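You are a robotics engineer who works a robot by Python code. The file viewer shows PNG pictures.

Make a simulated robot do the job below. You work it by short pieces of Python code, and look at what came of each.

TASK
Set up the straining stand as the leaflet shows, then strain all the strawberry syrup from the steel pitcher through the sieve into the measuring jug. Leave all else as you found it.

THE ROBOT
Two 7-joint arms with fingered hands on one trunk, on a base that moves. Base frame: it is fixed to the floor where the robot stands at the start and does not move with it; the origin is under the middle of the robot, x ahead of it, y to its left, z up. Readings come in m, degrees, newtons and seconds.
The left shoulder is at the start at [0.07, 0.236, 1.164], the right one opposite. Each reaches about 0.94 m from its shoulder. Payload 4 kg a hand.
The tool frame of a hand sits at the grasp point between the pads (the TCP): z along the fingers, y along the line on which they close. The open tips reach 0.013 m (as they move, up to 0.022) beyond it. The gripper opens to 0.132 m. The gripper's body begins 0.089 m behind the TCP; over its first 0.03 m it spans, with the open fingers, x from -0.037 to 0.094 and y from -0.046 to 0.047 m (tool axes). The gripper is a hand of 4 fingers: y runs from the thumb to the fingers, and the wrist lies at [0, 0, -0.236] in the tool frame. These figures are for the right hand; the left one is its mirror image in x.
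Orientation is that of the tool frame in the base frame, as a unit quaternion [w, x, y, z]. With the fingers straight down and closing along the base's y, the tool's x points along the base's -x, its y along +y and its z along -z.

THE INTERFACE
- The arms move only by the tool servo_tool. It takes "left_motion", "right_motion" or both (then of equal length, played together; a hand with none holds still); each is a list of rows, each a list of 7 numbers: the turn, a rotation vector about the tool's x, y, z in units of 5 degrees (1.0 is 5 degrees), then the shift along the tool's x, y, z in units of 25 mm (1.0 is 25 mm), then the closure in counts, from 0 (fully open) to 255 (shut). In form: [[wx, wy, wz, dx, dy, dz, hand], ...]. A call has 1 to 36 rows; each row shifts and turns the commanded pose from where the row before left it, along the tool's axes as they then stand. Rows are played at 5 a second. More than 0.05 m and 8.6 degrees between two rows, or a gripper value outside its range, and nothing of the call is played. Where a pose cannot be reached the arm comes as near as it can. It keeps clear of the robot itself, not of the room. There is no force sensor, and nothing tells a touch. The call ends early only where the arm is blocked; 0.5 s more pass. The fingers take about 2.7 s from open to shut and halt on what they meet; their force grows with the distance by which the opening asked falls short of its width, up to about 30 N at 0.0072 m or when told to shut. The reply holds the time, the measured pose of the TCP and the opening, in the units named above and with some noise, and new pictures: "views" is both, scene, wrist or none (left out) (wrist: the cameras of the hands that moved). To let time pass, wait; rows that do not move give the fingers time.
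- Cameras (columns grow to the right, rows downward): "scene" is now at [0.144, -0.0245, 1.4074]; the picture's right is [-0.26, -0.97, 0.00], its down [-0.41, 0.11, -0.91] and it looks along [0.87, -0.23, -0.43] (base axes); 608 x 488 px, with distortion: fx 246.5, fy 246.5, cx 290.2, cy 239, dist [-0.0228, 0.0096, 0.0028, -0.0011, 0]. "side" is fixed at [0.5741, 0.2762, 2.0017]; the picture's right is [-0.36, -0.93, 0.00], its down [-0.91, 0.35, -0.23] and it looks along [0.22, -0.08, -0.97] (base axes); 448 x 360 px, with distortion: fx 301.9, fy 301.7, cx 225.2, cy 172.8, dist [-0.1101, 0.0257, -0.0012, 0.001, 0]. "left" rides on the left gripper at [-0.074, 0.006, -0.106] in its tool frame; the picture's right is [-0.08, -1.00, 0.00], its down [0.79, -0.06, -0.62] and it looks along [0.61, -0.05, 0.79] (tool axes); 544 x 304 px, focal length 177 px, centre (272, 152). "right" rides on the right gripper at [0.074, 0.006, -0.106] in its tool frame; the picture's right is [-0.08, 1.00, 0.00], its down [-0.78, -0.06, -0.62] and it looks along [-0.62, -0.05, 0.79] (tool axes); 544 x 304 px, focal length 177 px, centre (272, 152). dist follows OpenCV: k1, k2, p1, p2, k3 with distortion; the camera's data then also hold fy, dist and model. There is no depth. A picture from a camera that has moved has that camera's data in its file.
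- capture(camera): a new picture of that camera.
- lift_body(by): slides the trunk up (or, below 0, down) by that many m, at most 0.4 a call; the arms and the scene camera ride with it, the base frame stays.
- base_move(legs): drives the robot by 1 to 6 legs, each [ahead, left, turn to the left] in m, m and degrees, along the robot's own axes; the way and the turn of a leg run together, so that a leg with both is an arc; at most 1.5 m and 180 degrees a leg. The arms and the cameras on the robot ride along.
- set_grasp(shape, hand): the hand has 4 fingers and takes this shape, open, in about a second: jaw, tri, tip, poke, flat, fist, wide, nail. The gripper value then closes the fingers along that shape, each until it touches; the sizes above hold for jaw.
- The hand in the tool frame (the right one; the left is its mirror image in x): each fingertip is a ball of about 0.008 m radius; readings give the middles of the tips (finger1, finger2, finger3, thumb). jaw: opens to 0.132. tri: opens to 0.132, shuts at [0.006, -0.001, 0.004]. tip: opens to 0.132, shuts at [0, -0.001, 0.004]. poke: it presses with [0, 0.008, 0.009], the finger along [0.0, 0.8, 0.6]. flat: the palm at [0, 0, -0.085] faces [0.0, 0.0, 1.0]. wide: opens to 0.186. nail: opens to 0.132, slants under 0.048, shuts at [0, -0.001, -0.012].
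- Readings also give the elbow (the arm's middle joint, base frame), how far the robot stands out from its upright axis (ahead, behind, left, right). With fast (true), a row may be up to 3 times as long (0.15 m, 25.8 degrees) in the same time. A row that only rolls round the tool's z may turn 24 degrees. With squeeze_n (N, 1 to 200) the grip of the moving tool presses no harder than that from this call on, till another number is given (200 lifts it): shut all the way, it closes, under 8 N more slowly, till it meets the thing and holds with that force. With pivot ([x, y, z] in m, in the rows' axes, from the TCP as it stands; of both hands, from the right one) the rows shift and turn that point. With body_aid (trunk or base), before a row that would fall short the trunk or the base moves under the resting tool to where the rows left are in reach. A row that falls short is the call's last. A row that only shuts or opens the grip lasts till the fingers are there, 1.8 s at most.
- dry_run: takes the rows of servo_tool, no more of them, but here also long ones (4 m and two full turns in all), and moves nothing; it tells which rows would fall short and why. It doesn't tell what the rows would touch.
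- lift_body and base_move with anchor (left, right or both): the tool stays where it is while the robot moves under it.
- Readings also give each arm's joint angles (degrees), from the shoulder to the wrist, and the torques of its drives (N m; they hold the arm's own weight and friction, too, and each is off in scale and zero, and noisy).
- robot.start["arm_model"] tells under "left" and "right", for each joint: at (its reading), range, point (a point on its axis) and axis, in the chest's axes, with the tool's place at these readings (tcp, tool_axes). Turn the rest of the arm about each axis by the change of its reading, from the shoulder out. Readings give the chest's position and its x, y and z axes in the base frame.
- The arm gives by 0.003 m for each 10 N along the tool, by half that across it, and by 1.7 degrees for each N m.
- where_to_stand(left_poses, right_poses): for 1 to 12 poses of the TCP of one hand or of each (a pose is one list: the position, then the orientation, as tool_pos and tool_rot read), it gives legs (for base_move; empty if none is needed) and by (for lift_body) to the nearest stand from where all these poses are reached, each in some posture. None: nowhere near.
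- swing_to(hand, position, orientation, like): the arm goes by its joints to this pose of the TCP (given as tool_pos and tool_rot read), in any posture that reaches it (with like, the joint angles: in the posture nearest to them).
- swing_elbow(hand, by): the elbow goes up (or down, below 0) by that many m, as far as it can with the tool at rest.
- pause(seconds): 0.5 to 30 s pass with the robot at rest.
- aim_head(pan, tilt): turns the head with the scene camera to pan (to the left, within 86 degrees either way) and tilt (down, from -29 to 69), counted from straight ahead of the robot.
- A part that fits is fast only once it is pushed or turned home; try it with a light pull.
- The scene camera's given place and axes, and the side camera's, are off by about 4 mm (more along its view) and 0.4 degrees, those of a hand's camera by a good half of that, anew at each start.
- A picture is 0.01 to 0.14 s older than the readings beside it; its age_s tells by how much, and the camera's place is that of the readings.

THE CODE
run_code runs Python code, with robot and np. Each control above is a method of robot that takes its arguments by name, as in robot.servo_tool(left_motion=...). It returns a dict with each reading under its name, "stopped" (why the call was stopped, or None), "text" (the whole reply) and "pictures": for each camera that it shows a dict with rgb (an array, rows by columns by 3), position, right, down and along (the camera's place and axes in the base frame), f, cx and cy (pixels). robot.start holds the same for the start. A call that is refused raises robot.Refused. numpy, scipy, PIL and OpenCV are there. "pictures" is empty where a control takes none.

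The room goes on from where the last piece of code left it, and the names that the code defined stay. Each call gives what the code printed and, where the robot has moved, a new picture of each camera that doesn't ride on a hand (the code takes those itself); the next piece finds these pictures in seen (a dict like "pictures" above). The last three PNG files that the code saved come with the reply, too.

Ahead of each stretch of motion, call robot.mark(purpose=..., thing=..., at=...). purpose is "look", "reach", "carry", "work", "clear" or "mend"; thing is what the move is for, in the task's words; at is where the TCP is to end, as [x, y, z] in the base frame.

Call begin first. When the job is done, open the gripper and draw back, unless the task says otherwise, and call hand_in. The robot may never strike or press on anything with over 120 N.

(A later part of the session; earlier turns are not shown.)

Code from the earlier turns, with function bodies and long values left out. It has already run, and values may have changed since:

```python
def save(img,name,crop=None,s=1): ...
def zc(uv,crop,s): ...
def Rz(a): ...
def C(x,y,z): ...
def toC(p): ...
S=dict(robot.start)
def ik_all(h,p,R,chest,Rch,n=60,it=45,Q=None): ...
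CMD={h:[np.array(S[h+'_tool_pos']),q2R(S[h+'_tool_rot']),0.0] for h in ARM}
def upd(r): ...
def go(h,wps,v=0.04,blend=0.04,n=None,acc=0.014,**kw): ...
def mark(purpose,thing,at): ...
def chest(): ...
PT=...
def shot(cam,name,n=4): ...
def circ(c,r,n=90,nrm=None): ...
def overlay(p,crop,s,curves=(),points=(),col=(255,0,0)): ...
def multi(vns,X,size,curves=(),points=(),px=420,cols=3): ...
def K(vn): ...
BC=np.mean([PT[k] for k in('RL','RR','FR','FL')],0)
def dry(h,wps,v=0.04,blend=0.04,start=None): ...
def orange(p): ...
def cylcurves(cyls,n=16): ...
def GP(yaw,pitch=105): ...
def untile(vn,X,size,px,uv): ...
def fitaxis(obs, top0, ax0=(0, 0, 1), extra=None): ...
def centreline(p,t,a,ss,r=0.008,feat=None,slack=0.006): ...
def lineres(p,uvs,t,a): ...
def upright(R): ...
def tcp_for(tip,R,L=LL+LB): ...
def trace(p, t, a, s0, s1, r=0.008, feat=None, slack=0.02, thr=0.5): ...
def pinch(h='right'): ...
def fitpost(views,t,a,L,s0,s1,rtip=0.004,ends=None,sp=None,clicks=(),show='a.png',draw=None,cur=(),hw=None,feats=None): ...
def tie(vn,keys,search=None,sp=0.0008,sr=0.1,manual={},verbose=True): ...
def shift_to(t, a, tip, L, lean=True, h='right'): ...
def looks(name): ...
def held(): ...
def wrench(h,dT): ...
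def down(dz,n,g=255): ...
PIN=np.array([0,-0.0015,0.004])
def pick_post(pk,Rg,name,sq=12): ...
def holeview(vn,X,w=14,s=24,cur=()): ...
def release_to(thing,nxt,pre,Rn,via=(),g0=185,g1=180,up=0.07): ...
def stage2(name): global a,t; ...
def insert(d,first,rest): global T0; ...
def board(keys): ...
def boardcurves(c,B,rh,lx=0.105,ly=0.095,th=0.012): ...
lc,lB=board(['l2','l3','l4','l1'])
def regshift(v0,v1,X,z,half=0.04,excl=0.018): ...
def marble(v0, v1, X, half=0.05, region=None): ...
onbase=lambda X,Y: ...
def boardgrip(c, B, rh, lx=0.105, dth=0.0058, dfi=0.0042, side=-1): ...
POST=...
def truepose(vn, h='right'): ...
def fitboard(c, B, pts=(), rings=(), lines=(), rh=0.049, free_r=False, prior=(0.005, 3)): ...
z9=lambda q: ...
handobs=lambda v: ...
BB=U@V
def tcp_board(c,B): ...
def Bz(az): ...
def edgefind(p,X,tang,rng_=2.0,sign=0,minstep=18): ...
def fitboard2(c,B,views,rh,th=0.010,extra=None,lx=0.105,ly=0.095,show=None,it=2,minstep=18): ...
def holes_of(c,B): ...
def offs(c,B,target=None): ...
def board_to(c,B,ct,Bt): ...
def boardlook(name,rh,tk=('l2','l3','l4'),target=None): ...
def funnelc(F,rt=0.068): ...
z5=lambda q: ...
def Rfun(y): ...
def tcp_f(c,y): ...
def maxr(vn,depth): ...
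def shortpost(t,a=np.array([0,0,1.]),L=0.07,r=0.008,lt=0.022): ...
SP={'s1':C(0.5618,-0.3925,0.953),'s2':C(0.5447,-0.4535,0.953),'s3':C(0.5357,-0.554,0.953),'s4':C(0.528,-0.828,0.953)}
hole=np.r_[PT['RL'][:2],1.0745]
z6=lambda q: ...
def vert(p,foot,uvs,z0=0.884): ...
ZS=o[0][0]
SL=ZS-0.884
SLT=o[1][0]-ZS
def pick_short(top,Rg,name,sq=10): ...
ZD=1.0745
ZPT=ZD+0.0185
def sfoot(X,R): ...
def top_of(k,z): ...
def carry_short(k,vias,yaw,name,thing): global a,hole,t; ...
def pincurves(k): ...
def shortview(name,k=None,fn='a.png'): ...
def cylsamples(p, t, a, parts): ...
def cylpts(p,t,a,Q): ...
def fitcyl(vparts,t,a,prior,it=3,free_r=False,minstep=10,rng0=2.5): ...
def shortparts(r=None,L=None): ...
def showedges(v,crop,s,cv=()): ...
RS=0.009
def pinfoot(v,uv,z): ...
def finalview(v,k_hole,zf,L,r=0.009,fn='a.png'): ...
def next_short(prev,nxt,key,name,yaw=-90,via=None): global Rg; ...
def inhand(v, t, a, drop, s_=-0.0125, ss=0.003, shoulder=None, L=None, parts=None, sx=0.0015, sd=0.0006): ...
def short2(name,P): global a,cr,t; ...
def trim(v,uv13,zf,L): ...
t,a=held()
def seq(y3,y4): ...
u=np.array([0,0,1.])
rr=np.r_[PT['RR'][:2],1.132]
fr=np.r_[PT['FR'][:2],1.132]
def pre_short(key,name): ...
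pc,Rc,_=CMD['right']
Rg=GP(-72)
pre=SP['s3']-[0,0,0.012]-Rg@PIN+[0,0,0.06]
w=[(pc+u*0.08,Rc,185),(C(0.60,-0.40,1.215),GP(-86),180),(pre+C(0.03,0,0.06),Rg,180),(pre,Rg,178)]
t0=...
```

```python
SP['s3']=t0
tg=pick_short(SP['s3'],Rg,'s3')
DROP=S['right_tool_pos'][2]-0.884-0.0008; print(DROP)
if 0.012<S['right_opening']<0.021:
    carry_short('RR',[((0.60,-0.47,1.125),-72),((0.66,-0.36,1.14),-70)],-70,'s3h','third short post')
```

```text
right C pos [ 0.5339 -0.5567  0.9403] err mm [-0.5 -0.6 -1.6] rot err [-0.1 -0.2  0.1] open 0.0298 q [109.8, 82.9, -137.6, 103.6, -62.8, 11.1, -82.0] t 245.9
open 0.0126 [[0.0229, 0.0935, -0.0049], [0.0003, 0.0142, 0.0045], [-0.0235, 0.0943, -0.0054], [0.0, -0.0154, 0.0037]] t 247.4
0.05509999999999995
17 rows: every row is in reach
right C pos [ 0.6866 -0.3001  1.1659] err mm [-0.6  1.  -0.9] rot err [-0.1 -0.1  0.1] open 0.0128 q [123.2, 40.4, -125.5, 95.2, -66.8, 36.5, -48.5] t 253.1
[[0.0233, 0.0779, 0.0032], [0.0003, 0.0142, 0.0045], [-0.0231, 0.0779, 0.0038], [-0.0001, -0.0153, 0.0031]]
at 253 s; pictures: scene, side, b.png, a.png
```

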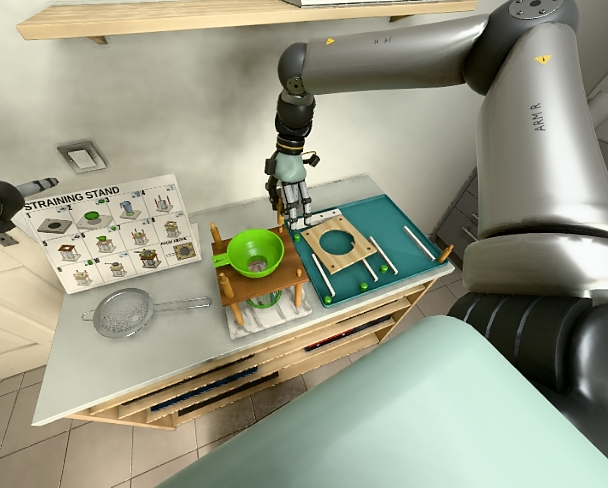

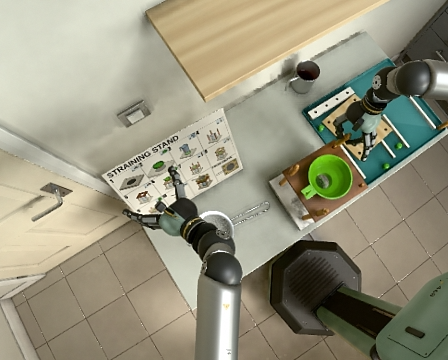

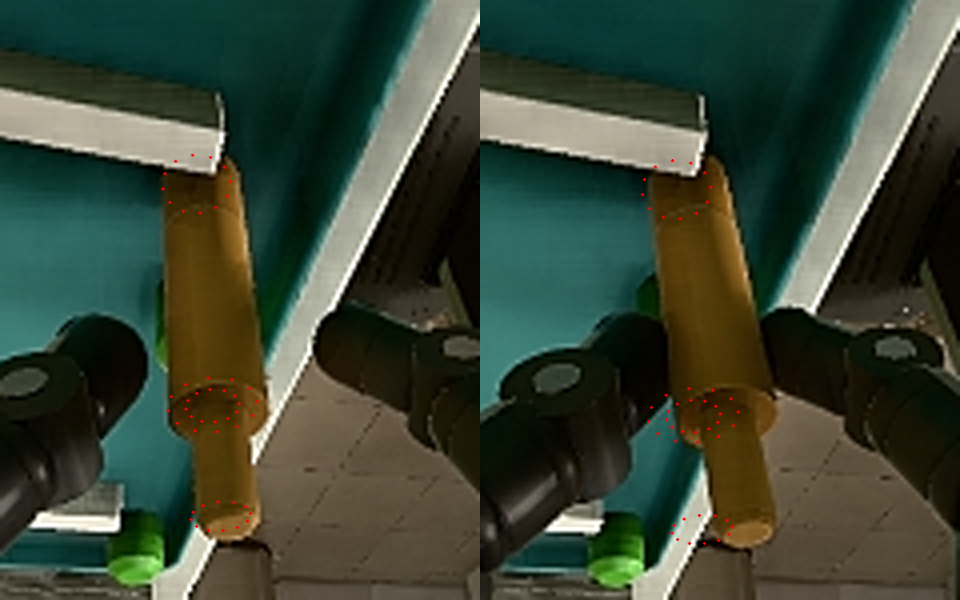

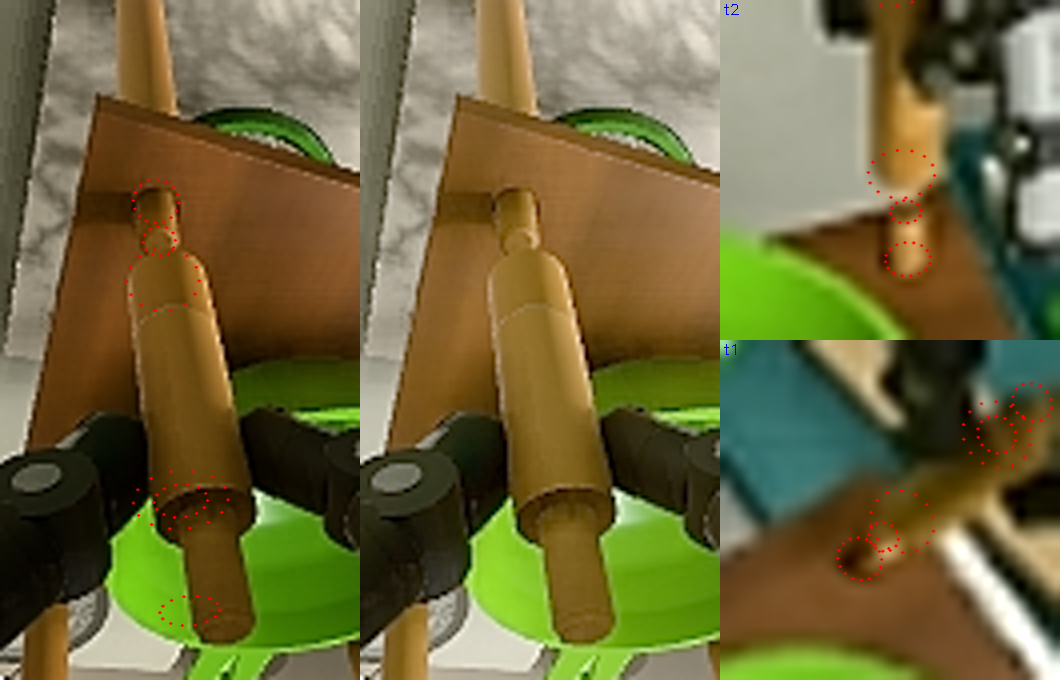

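```python
t,a=inhand('s3h',t,a,DROP,shoulder=zc((206,517),(225,25),4))
P=pinfoot('s3h',zc((156,203),(225,25),4),ZD); print('pin',toC(P),toC(hole))
A=showedges('s3h',(235,55,305,195),6,cylcurves(shortpost(t,a,SL,RS,SLT),14)+[circ(P,0.0049,16),circ(np.r_[P[:2],ZPT],0.004,12)]); B=overlay(K('s3h'),(250,62,280,97),24,[circ(P,0.0049,16),circ(np.r_[P[:2],ZPT],0.004,12)])
save(np.hstack([A,B]),'a.png')
```

```text
res [-0.   -0.02  0.   -0.   -0.1  -0.21 -0.01]
{'s3h': (52, 0.1)} dr 0.29
foot [ 0.6873 -0.3003  1.1111] lean [-3.9  1.7] pinch off [-1.3  2.5  0.7] s -0.0149 foot in tool [ 0.0144 -0.0033  0.0527]
pin [ 0.6879 -0.2993  1.0745] [ 0.6881 -0.2997  1.0745]
at 253 s; pictures: a.png
```

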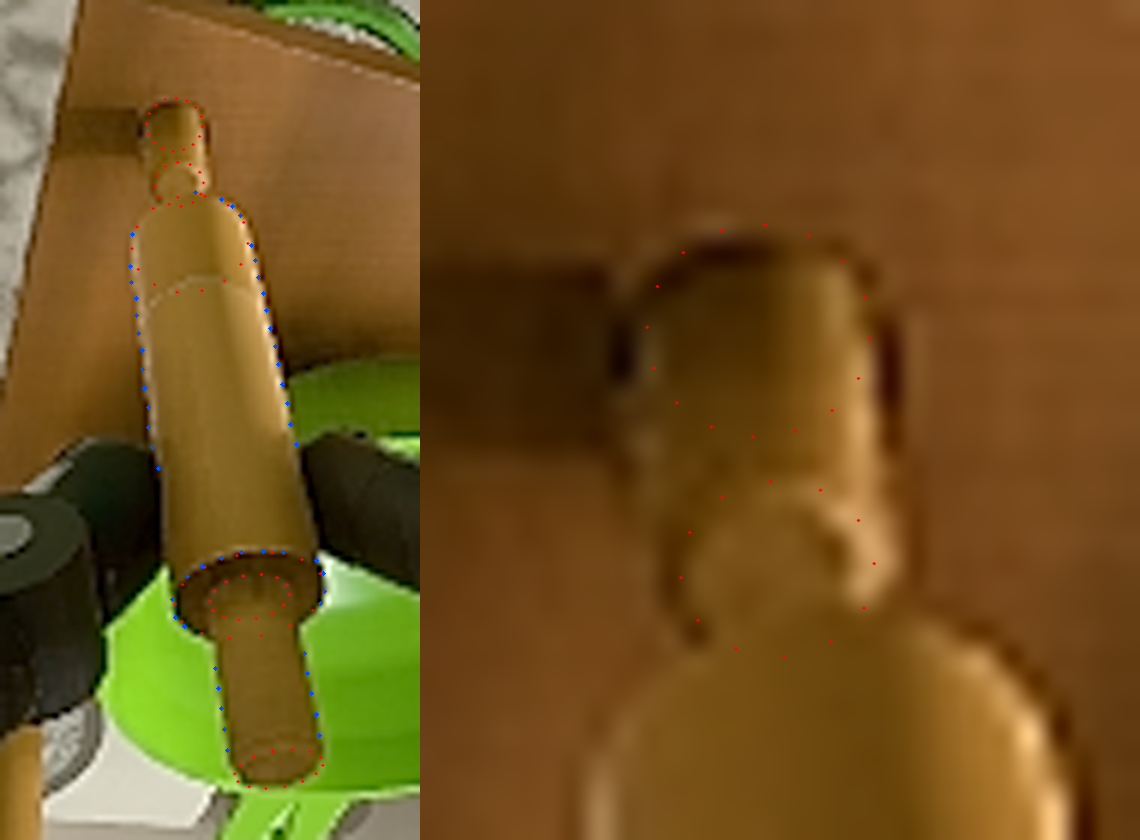

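```python
P=pinfoot('s3h',zc((338,352),(250,62),24),ZD); print(toC(P))
short2('s3i',P)
```

```text
[ 0.6877 -0.2984  1.0745]
right C pos [ 0.6895 -0.2994  1.1538] err mm [-1.9  1.5  0.3] rot err [-0.2 -0.1 -0.1] open 0.0128 q [120.3, 39.2, -126.3, 90.6, -66.6, 40.6, -51.0] t 254.4
{'s3i': (57, 0.14)} dr 0.28
foot [ 0.6861 -0.2984  1.099 ] lean [ 0.2 -0.3] pinch off [-0.6  2.9  0.5] s -0.0148 foot in tool [ 0.0147 -0.0028  0.0528]
(245, 70, 285, 110)
at 254 s; pictures: scene, side, a.png
```

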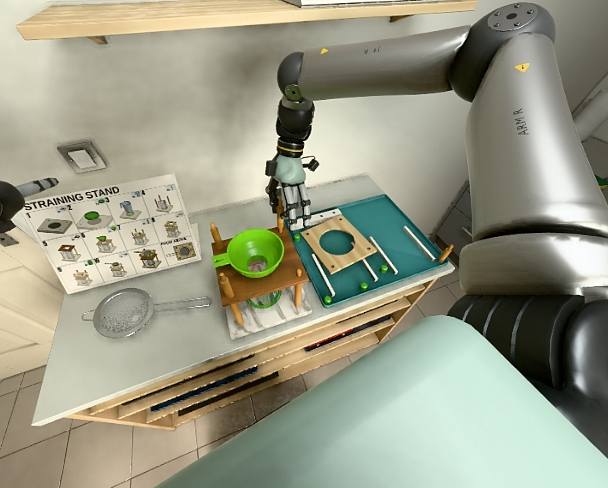

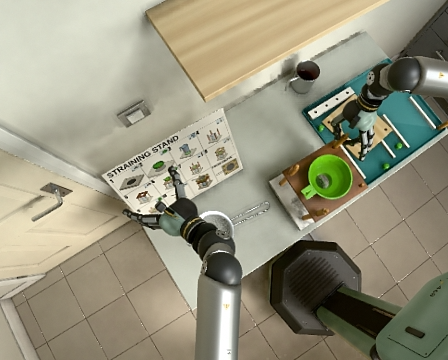

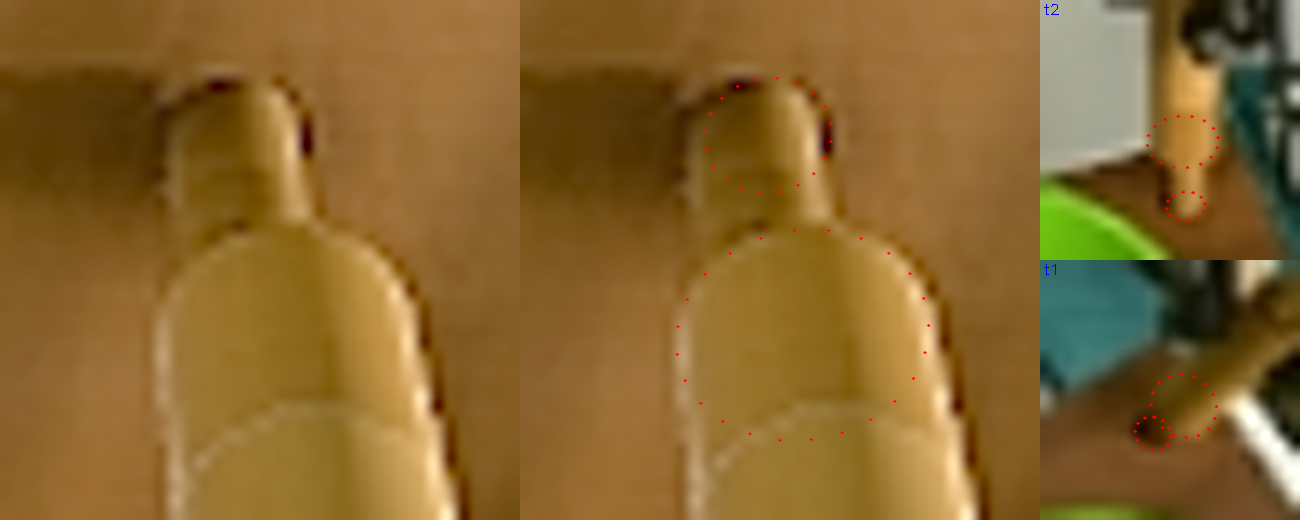

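```python
mark('work','third short post',CMD['right'][0]-[0,0,0.025])
ok=insert(trim('s3i',(235,142),ZD,SL),0.010,0.015); print(ok)
looks('s3j'); t,a=held(); t,a=inhand('s3j',t,a,DROP)
save(np.hstack([showedges('s3j',(235,55,305,195),4,cylcurves(shortpost(t,a,SL,RS,SLT),14)),multi(['t2','t1'],np.r_[hole[:2],ZD+0.01],0.04,[circ(hole,0.009,16)],px=280,cols=1)]),'a.png')
```

```text
trim [0.8727 0.6833 0.    ]
right C pos [ 0.69   -0.2993  1.1421] err mm [-2.4  1.  -1.4] rot err [-0.2 -0.1 -0.2] open 0.0128 q [119.8, 38.7, -127.7, 90.4, -64.5, 40.4, -50.5] t 255.9
force [-0.3022  0.388  -0.0562] [[0.0233, 0.0779, 0.0032], [0.0003, 0.0142, 0.0045], [-0.0231, 0.0779, 0.0038], [-0.0001, -0.0153, 0.0031]]
right C pos [ 0.6903 -0.2992  1.1302] err mm [-2.   1.   1.7] rot err [ 0.  -0.1 -0.1] open 0.0128 q [116.9, 39.6, -124.9, 90.0, -66.0, 38.1, -51.5] t 257.1
[[0.0233, 0.0779, 0.0032], [0.0003, 0.0142, 0.0045], [-0.0231, 0.0779, 0.0038], [-0.0001, -0.0153, 0.0031]] force [-0.3485  0.7927  4.0094]
True
{'s3j': (49, 0.15)} dr 0.26
foot [ 0.6869 -0.2982  1.0757] lean [-0.1  1. ] pinch off [-1.8  2.8  0.9] s -0.0151 foot in tool [ 0.0148 -0.0028  0.0525]
at 257 s; pictures: scene, side, a.png
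```

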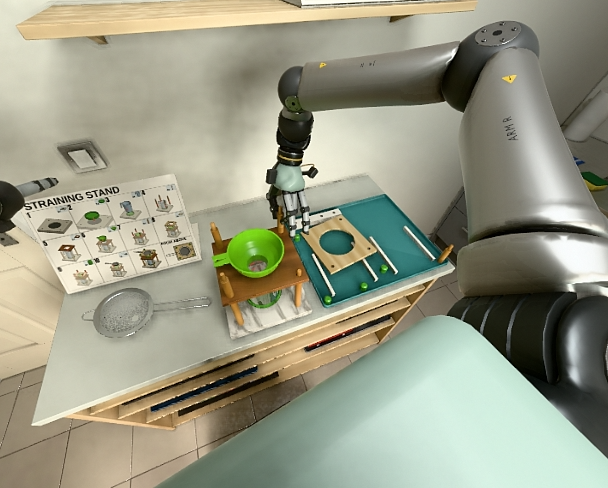

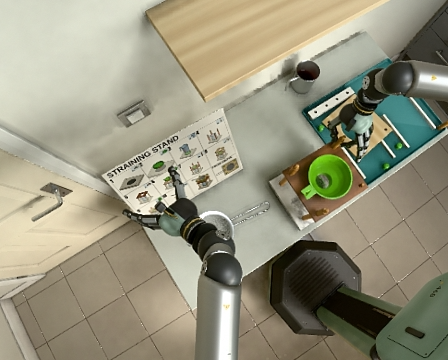

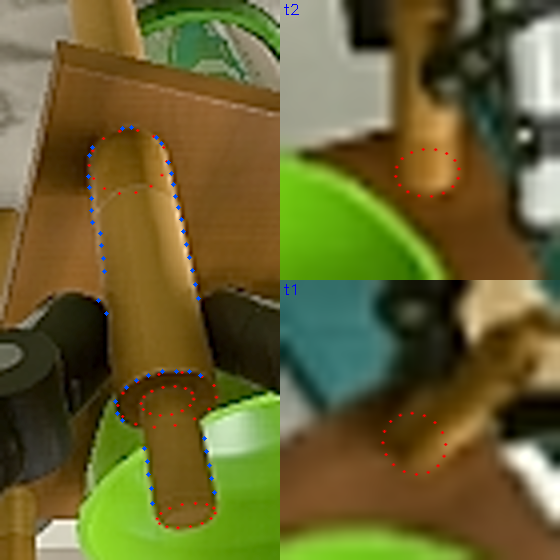

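```python
down(0.0015,1)
pc,Rc,_=CMD['right']
def w4(y4,vx):
    R4=GP(y4); p4=SP['s4']-[0,0,0.012]-R4@PIN
    return [(pc+u*0.078,Rc,185),(C(0.69,-0.42,1.2),GP(-75),180),(C(*vx),GP((y4-75)/2-10),180),(p4+C(0.02,0.01,0.11),R4,180),(p4+u*0.06,R4,178)],R4,p4
for y4 in(-135,-150):
  for vx in((0.66,-0.70,1.10),):
    w,R4,p4=w4(y4,vx)
    for yp in (-80,-100):
        print(y4,yp); dry('right',w+[(p4,R4),(p4+u*0.11,R4),(C(0.62,-0.66,1.12),GP((y4+yp)/2)),(C(0.60,-0.45,1.195),GP(yp)),(fr+u*0.065,GP(yp)),(fr,GP(yp))],blend=0.035)
```

```text
right C pos [ 0.69   -0.2978  1.1303] err mm [-2.3  2.4  3.3] rot err [ 0.  -0.1 -0.1] open 0.0128 q [116.7, 39.6, -124.9, 89.9, -65.9, 38.1, -51.5] t 257.5
[[0.0233, 0.0779, 0.0032], [0.0003, 0.0142, 0.0045], [-0.0231, 0.0779, 0.0038], [0.0004, -0.0137, 0.0024]] force [-0.812   1.0462  7.233 ]
-135 -80
36 rows: right hand would fall short: row 14, 15, 20 (row 14: joint 3, 5 at its end (1 is at the shoulder); short by 0.017 m and 2.0 degrees; another posture of the arm reaches the last pose; with body_aid the robot looks for a place from which the rows are in reach)
-135 -100
36 rows: right hand would fall short: row 14, 15, 20 (row 14: joint 3, 5 at its end (1 is at the shoulder); short by 0.017 m and 2.0 degrees; another posture of the arm reaches the last pose; with body_aid the robot looks for a place from which the rows are in reach)
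-150 -80
36 rows: right hand would fall short: row 14, 15 (row 14: joint 3, 5 at its end (1 is at the shoulder); short by 0.034 m and 6.0 degrees; another posture of the arm reaches the last pose; with body_aid the robot looks for a place from which the rows are in reach)
-150 -100
36 rows: right hand would fall short: row 14, 15 (row 14: joint 3, 5 at its end (1 is at the shoulder); short by 0.034 m and 6.0 degrees; another posture of the arm reaches the last pose; with body_aid the robot looks for a place from which the rows are in reach)
at 257 s; pictures: scene, side
```

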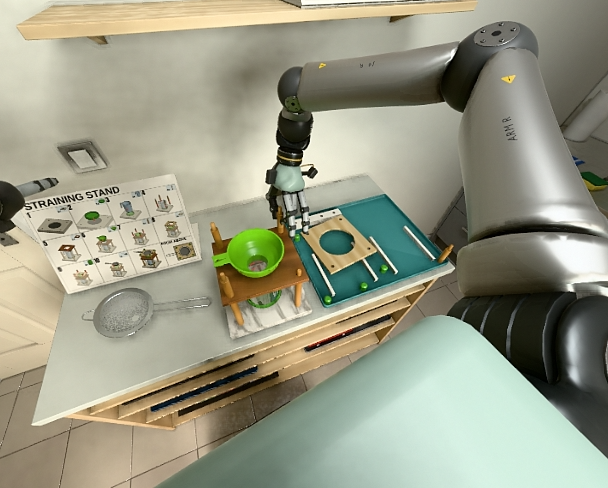

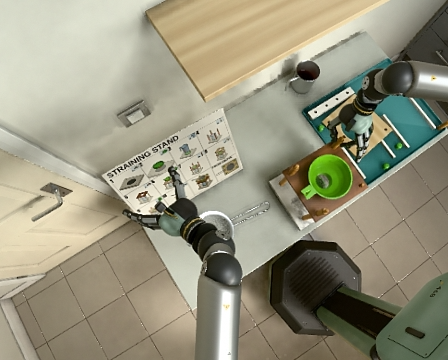

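```python
for y4 in(-80,-95,-110):
  for vx in((0.70,-0.58,1.10),(0.68,-0.66,1.06)):
    R4=GP(y4); p4=SP['s4']-[0,0,0.012]-R4@PIN
    w=[(pc+u*0.078,Rc,185),(C(0.70,-0.40,1.2),GP(-72),180),(C(*vx),GP((y4-72)/2),180),(p4+C(0.04,0.03,0.08),R4,180),(p4+u*0.06,R4,178)]
    print(y4,vx); dry('right',w+[(p4,R4)],blend=0.035)
    dry('right',w+[(p4,R4),(p4+u*0.055,R4),(C(0.64,-0.70,1.06),GP((y4-75)/2)),(C(0.63,-0.47,1.185),GP(-75)),(fr+u*0.07,GP(-75)),(fr,GP(-75))],blend=0.035)
```

```text
-80 (0.7, -0.58, 1.1)
23 rows: every row is in reach
36 rows: every row is in reach
-80 (0.68, -0.66, 1.06)
23 rows: every row is in reach
36 rows: every row is in reach
-95 (0.7, -0.58, 1.1)
23 rows: every row is in reach
36 rows: every row is in reach
-95 (0.68, -0.66, 1.06)
23 rows: every row is in reach
36 rows: every row is in reach
-110 (0.7, -0.58, 1.1)
23 rows: every row is in reach
36 rows: every row is in reach
-110 (0.68, -0.66, 1.06)
23 rows: every row is in reach
36 rows: every row is in reach
at 257 s; pictures: scene, side
```

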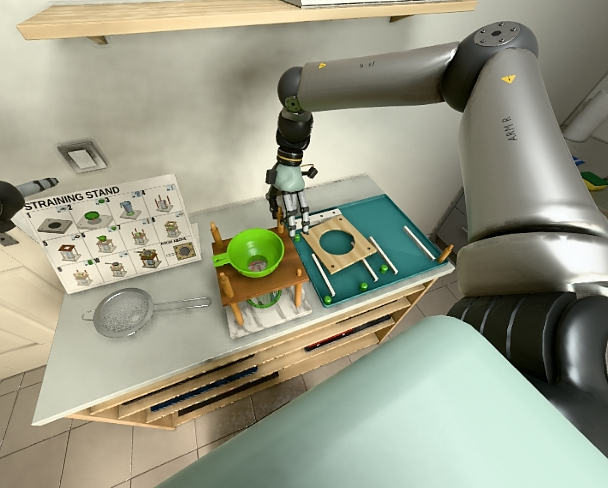

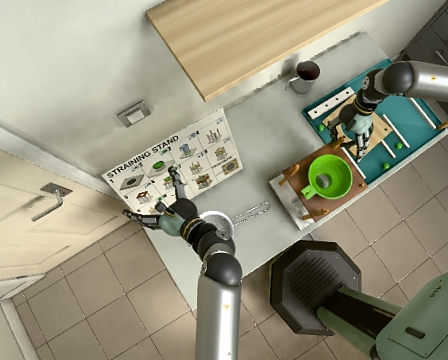

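```python
Rg=GP(-95); p4=SP['s4']-[0,0,0.012]-Rg@PIN; pre=p4+u*0.06
release_to('third short post','fourth short post',pre,Rg,via=[(C(0.70,-0.40,1.205),GP(-72),180),(C(0.70,-0.58,1.10),GP(-83),180),(p4+C(0.04,0.03,0.08),Rg,180)],g1=178,up=0.06)
t0=pre_short('s4','s4p')
```

```text
open 0.0371 [[0.0227, 0.1019, -0.0121], [0.0007, 0.0262, 0.0048], [-0.023, 0.1014, -0.0114], [-0.0005, -0.0279, 0.0033]] t 259.2
22 rows: every row is in reach
right C pos [ 0.5253 -0.8293  1.    ] err mm [-1.3 -0.3 -1.8] rot err [ 0.2 -0.1 -0.1] open 0.0402 q [111.4, 81.4, -140.4, 46.8, -79.3, 35.1, -114.1] t 264.6
{'s4p': (43, 0.18)} dr 0.22
[ 0.53   -0.829   0.9501] was [ 0.528  -0.828   0.9499]
at 265 s; pictures: scene, side, a.png
```

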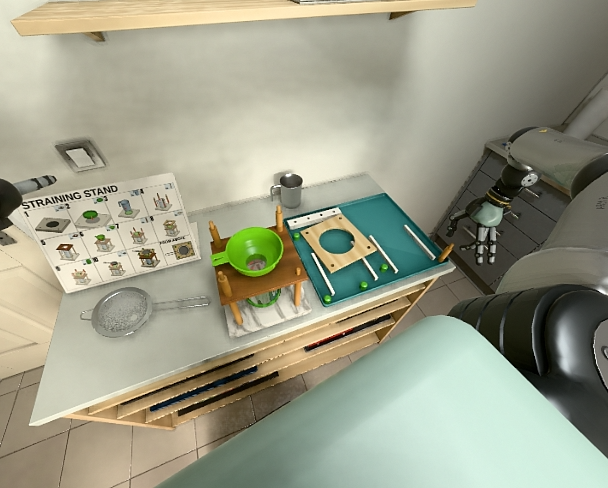

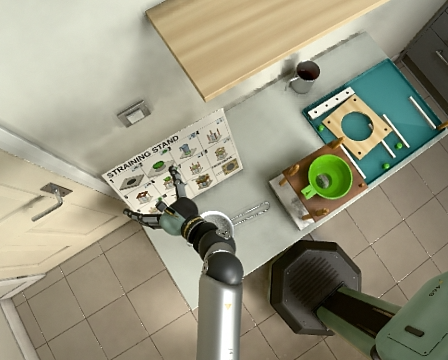

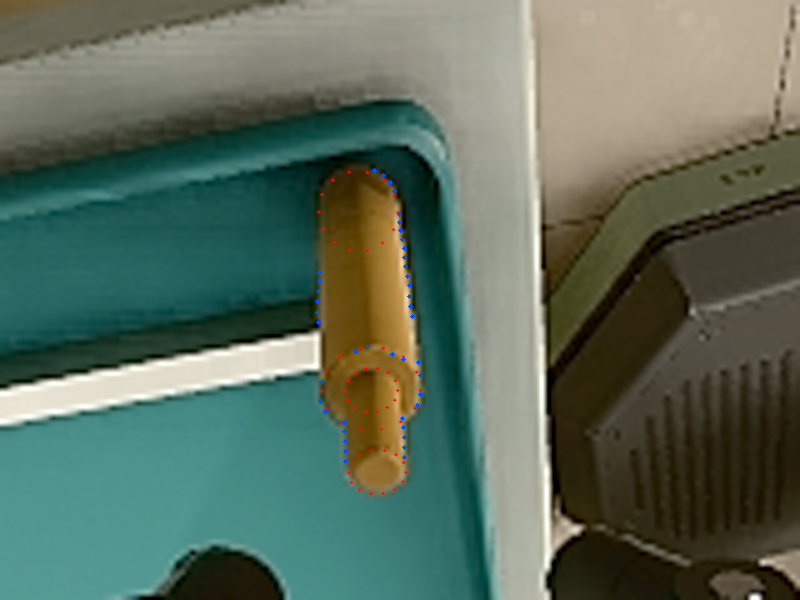

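```python
SP['s4']=t0
tg=pick_short(SP['s4'],Rg,'s4')
DROP=S['right_tool_pos'][2]-0.884-0.0008; print(DROP)
if 0.011<S['right_opening']<0.021:
    pc,Rc,_=CMD['right']; Rb=upright(GP(-75)); hole=top_of('FR',ZD)
    w=[(pc+u*0.06,Rc),(C(0.63,-0.70,1.065),GP(-87)),(C(0.62,-0.47,1.185),GP(-77)),sfoot(top_of('FR',ZPT+0.045),Rb),sfoot(top_of('FR',ZPT+0.016),Rb)]
    if dry('right',w+[sfoot(top_of('FR',ZD-0.004),Rb)]):
        mark('carry','fourth short post',sfoot(hole,Rb)[0]); go('right',w,v=0.033,acc=0.008,blend=0.045); print(S['right_fingertips'])
        looks('s4h'); t,a=held(); shortview('s4h')
```

```text
right C pos [ 0.527  -0.8302  0.9399] err mm [-1.6 -0.2 -2.1] rot err [0.2 0.2 0.1] open 0.0299 q [87.5, 77.9, -129.8, 43.6, -65.9, 42.7, -108.0] t 266.4
open 0.0131 [[0.0233, 0.0909, -0.0022], [-0.0004, 0.0131, 0.0051], [-0.0222, 0.087, 0.0001], [0.0004, -0.0157, 0.0029]] t 268.1
0.055400000000000026
23 rows: every row is in reach
right C pos [ 0.5345 -0.2963  1.1653] err mm [-2.8  1.8 -1.5] rot err [-0.  -0.2  0.1] open 0.0126 q [132.7, 56.3, -123.2, 130.9, -64.6, 28.0, -22.3] t 274.6
[[0.0229, 0.0853, 0.0016], [-0.0004, 0.0131, 0.0051], [-0.0234, 0.084, 0.002], [0.0004, -0.0157, 0.0029]]
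at 275 s; pictures: scene, side, b.png, a.png
```

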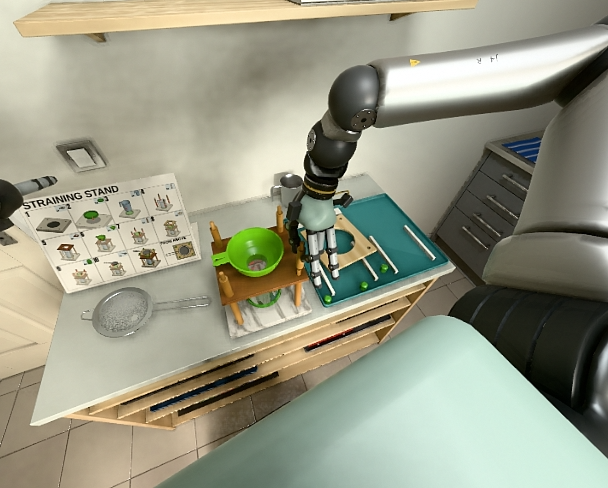

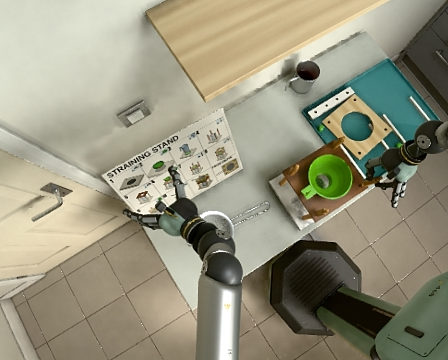

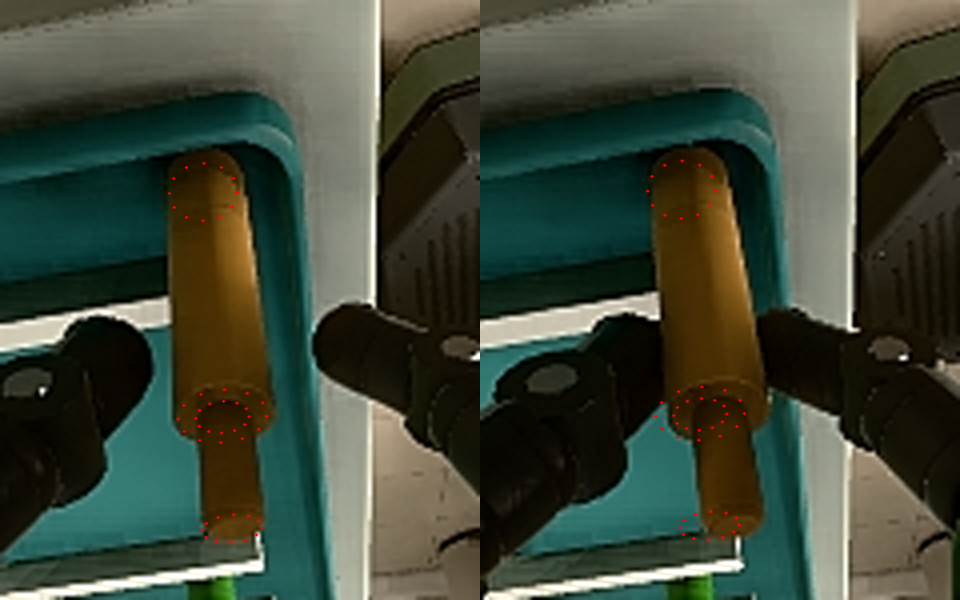

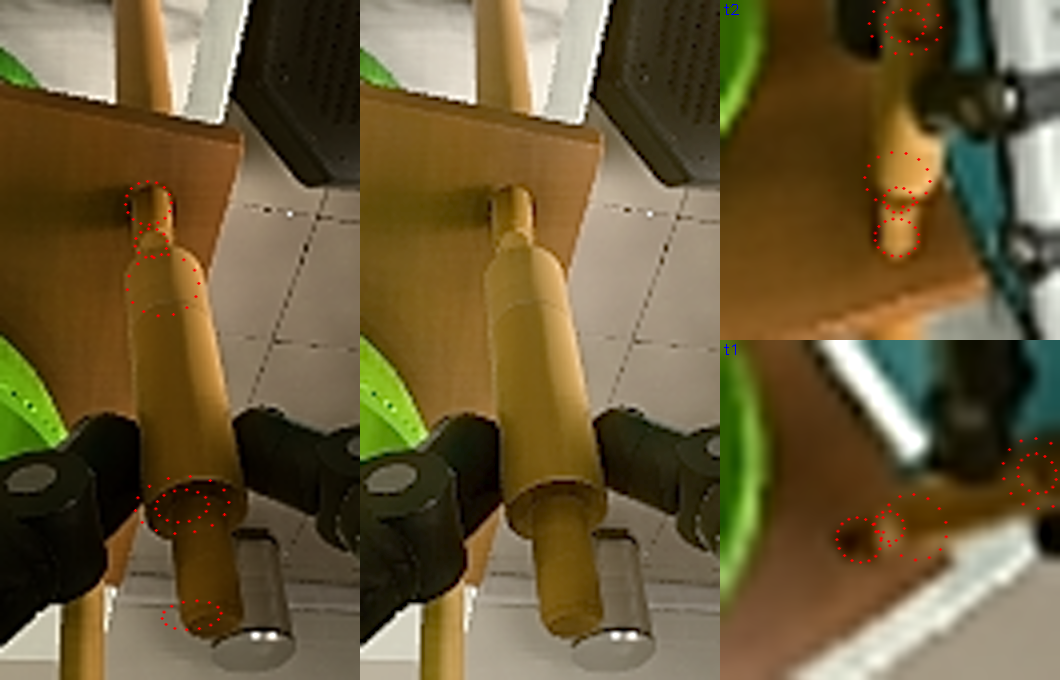

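```python
t,a=inhand('s4h',t,a,DROP,shoulder=zc((196,510),(225,25),4))
P=pinfoot('s4h',zc((151,206),(225,25),4),ZD); print('pin',toC(P),toC(hole))
A=showedges('s4h',(235,55,305,195),6,cylcurves(shortpost(t,a,SL,RS,SLT),14)+[circ(P,0.0049,16),circ(np.r_[P[:2],ZPT],0.004,12)]); B=overlay(K('s4h'),(250,62,280,97),24,[circ(P,0.0049,16),circ(np.r_[P[:2],ZPT],0.004,12)])
save(np.hstack([A,B]),'b.png')
if np.linalg.norm((t-a*SL-P)[:2])<0.005 and a[2]>0.99: short2('s4i',P)
```

```text
res [ 0.01  0.07 -0.    0.02  0.37 -0.15  0.2 ]
{'s4h': (49, 0.14)} dr 0.22
foot [ 0.5361 -0.2981  1.1098] lean [-2.6  1.6] pinch off [ 1.2  1.9 -0.2] s -0.0143 foot in tool [ 0.0164 -0.0037  0.053 ]
pin [ 0.5373 -0.2962  1.0745] [ 0.5382 -0.2968  1.0745]
right C pos [ 0.5398 -0.298   1.1543] err mm [-1.3 -0.2 -0.6] rot err [-0.2 -0.4  0.2] open 0.0126 q [130.2, 56.4, -124.1, 128.2, -63.6, 28.7, -24.8] t 275.8
{'s4i': (44, 0.16)} dr 0.15
foot [ 0.539  -0.2984  1.0986] lean [-0.2 -0.1] pinch off [ 1.4  2.  -0.2] s -0.0141 foot in tool [ 0.0164 -0.0036  0.0531]
(244, 69, 284, 109)
at 276 s; pictures: scene, side, b.png, a.png
```

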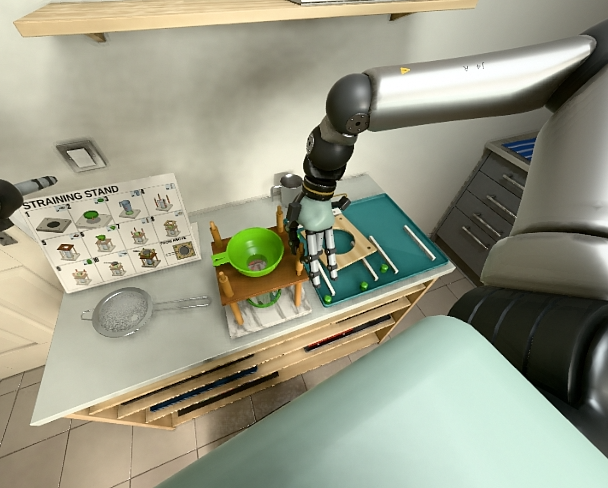

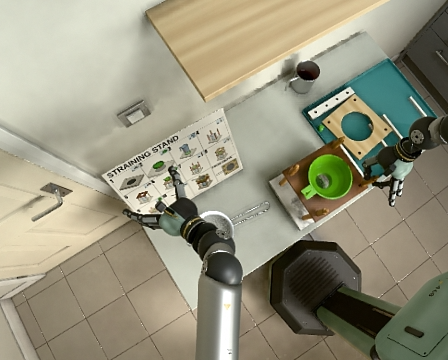

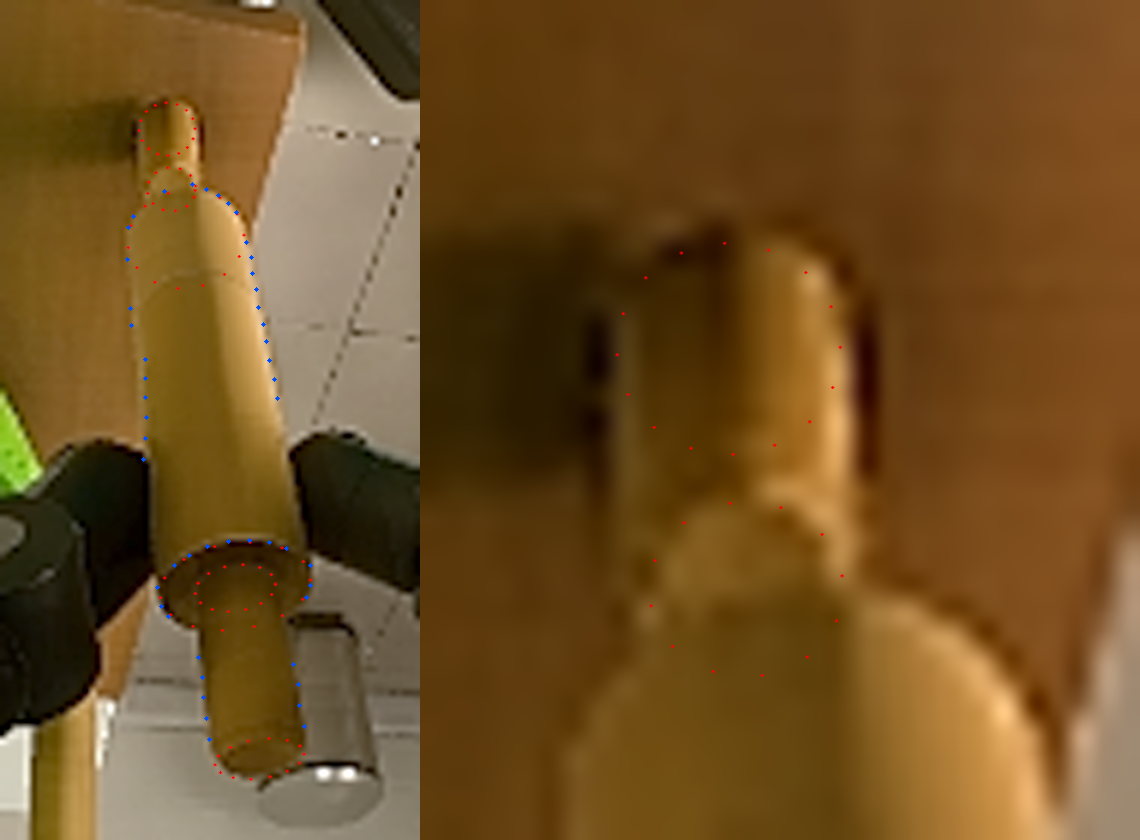

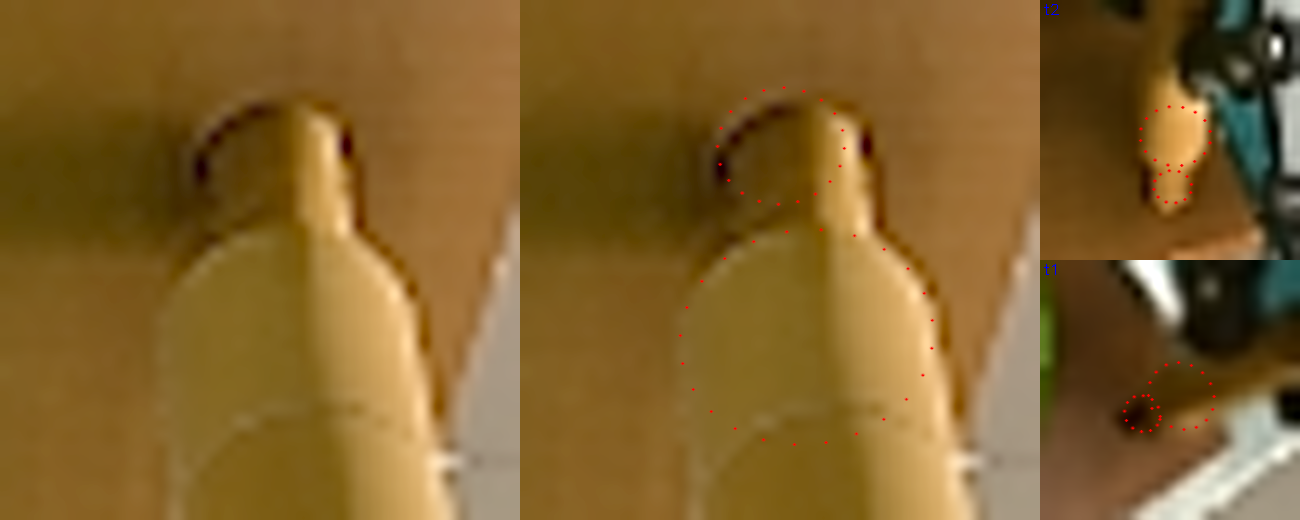

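```python
mark('work','fourth short post',CMD['right'][0]-[0,0,0.025])
ok=insert(trim('s4i',(274,166),ZD,SL),0.010,0.016); print(ok)
looks('s4j'); t,a=held(); t,a=inhand('s4j',t,a,DROP)
save(np.hstack([showedges('s4j',(235,55,305,195),4,cylcurves(shortpost(t,a,SL,RS,SLT),14)),multi(['t2','t1'],np.r_[hole[:2],ZD+0.01],0.04,[circ(hole,0.009,16)],px=280,cols=1)]),'a.png')
```

```text
trim [-1.2956  1.465   0.    ]
right C pos [ 0.5389 -0.2967  1.1437] err mm [-0.8 -0.4 -1.2] rot err [-0.2 -0.4  0.2] open 0.0126 q [128.8, 56.2, -124.3, 128.5, -62.7, 27.1, -24.6] t 277.4
force [-0.0162  0.5741 -1.231 ] [[0.0229, 0.0853, 0.0016], [-0.0004, 0.0131, 0.0051], [-0.0234, 0.084, 0.002], [0.0004, -0.0157, 0.0029]]
right C pos [ 0.5383 -0.2949  1.1297] err mm [-1.4  1.4  0.8] rot err [ 0.  -0.   0.3] open 0.0123 q [125.5, 56.7, -123.2, 127.9, -62.9, 25.5, -25.7] t 278.7
[[0.0229, 0.0853, 0.0016], [-0.0004, 0.0131, 0.0051], [-0.0234, 0.084, 0.002], [0.0007, -0.0145, 0.0036]] force [0.3661 0.8203 6.2162]
True
{'s4j': (44, 0.15)} dr 0.19
foot [ 0.5379 -0.2958  1.0744] lean [-0.6  2.8] pinch off [-0.7  0.8  0.3] s -0.0148 foot in tool [ 0.017  -0.0041  0.0525]
at 279 s; pictures: scene, side, a.png
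```

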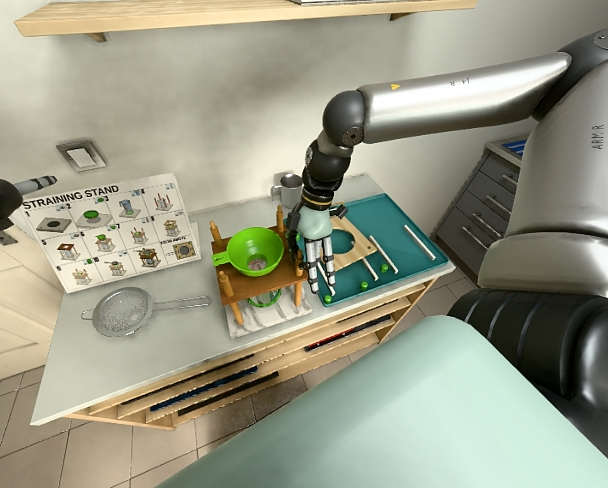

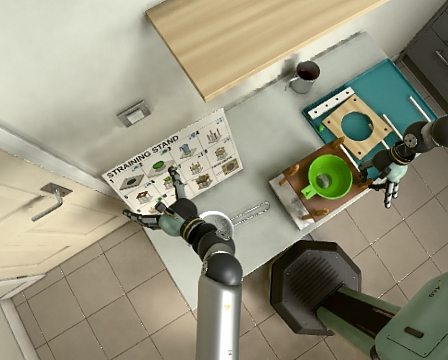

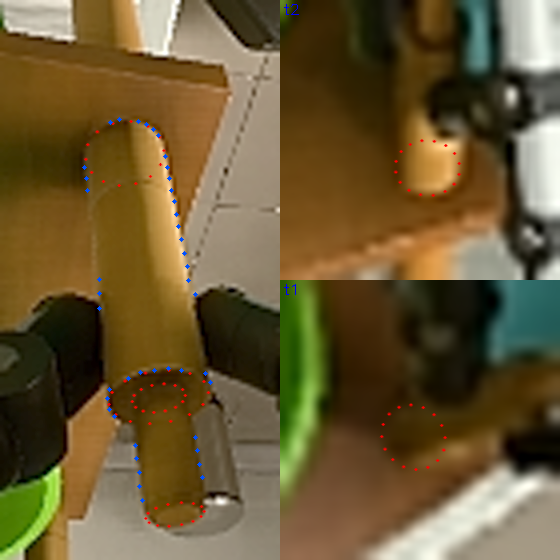

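```python
RH=0.0645
lc2,lB2=fitboard2(lc,lB,['t1','t2'],RH)
pg,Rgb=boardgrip(lc,lB,RH); print(toC(pg),np.degrees(np.arctan2(*toC(Rgb[:,1])[1::-1])),toC(Rgb[:,2]))
HB=dict(c=Rgb.T@(lc-pg),B=Rgb.T@lB)
ZL=1.1505
ct=np.r_[BC[:2],ZL]; pt_,Rt_=tcp_board(ct,BB); print(toC(pt_),np.degrees(np.arctan2(*toC(Rt_[:,1])[1::-1])))
pc,Rc,_=CMD['right']
w=[(pc+u*0.08,Rc,185),(C(0.62,-0.44,1.205),GP(-80,98),180),(pg+u*0.14,Rgb,180),(pg+u*0.07,Rgb,180)]
dry('right',w+[(pg,Rgb)],blend=0.035)
Bm=Rz(45)@lB
w2=[(pg+u*0.05,Rgb),tcp_board(C(0.71,-0.51,1.08),Rz(30)@lB),tcp_board(C(0.68,-0.48,1.21),Rz(-15)@BB),tcp_board(ct+u*0.065,BB),tcp_board(ct,BB)]
dry('right',w+[(pg,Rgb)]+w2,blend=0.035)
print(POST)
```

```text
{'t1': (116, 0.09), 't2': (86, 0.09)} centre [ 0.7206 -0.5216  0.9046] tilt [2.44 2.98] azim 7.30
[ 0.6362 -0.532   0.9076] -172.94578670206695 [-0.1034 -0.0718 -0.992 ]
[ 0.6131 -0.2982  1.1497] -91.11579194426075
18 rows: every row is in reach
36 rows: right hand would fall short: row 25 (row 25: joint 3, 5 at its end (1 is at the shoulder); short by 0.004 m and 1.0 degrees; another posture of the arm reaches the last pose; with body_aid the robot looks for a place from which the rows are in reach)
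{'RL': array([0.7034, 0.0046, 1.095 ]), 'RR': array([ 0.7326, -0.1629,  1.095 ]), 'FR': array([ 0.585 , -0.1887,  1.095 ]), 'FL': array([ 0.5558, -0.0211,  1.095 ])}
at 279 s; pictures: scene, side
```

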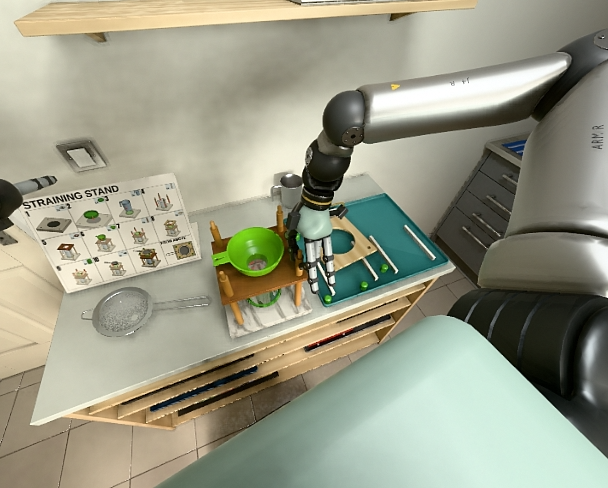

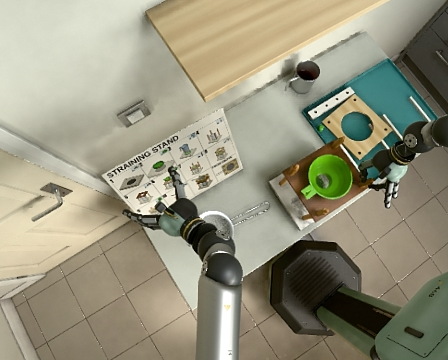

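```python
release_to('fourth short post','light board',pg+u*0.07,Rgb,via=[(C(0.62,-0.44,1.205),GP(-80,98),170),(pg+u*0.14,Rgb,140)],g1=130,up=0.06)
r=upd(robot.set_grasp(shape='jaw',hand='right')); CMD['right'][2]=0; print(S['right_opening'],S['right_fingertips'])
looks('lb0')
lc3,lB3=fitboard2(lc2,lB2,['t1','t2','lb0'],RH)
lc4,lB4=fitboard2(lc3,lB3,['lb0'],RH,extra=lambda c,B:np.r_[(c[2]-lc3[2])/0.001,(B[:2,2]-lB3[:2,2])/0.005])
def boardcv(c,B,rh): 
    sq=np.array([[x,y,0] for x in np.linspace(-.105,.105,22) for y in(-.095,.095)]+[[x,y,0] for y in np.linspace(-.095,.095,20) for x in(-.105,.105)])
    return [c+sq@B.T,circ(c,rh,40,B)]+[circ(c+B@[sx*.085,sy*.075,0],0.006,10,B) for sx in(1,-1) for sy in(1,-1)]
save(overlay(K('lb0'),(0,0,544,304),2.4,boardcv(lc4,lB4,RH)),'a.png')
```

```text
open 0.036 [[0.0229, 0.0975, -0.0083], [-0.0004, 0.0259, 0.005], [-0.023, 0.1024, -0.0122], [0.0004, -0.0282, 0.0033]] t 280.4
16 rows: every row is in reach
right C pos [ 0.6347 -0.5303  0.9768] err mm [-1.6  1.7 -0.8] rot err [ 0.   0.1 -0.1] open 0.0635 q [106.6, 60.8, -130.9, 96.6, -70.0, 5.8, -55.9] t 283.9
0.1267 [[0.0232, 0.0753, 0.0043], [0.0002, 0.073, 0.0065], [-0.0219, 0.0743, 0.0048], [-0.0003, -0.0715, 0.0043]]
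{'t1': (110, 0.26), 't2': (94, 0.25), 'lb0': (90, 0.1)} centre [ 0.7196 -0.5215  0.9046] tilt [3.25 3.77] azim 7.24
{'lb0': (96, 0.11)} centre [ 0.7192 -0.5206  0.9035] tilt [2.6  3.68] azim 7.38
at 285 s; pictures: scene, side, a.png
```

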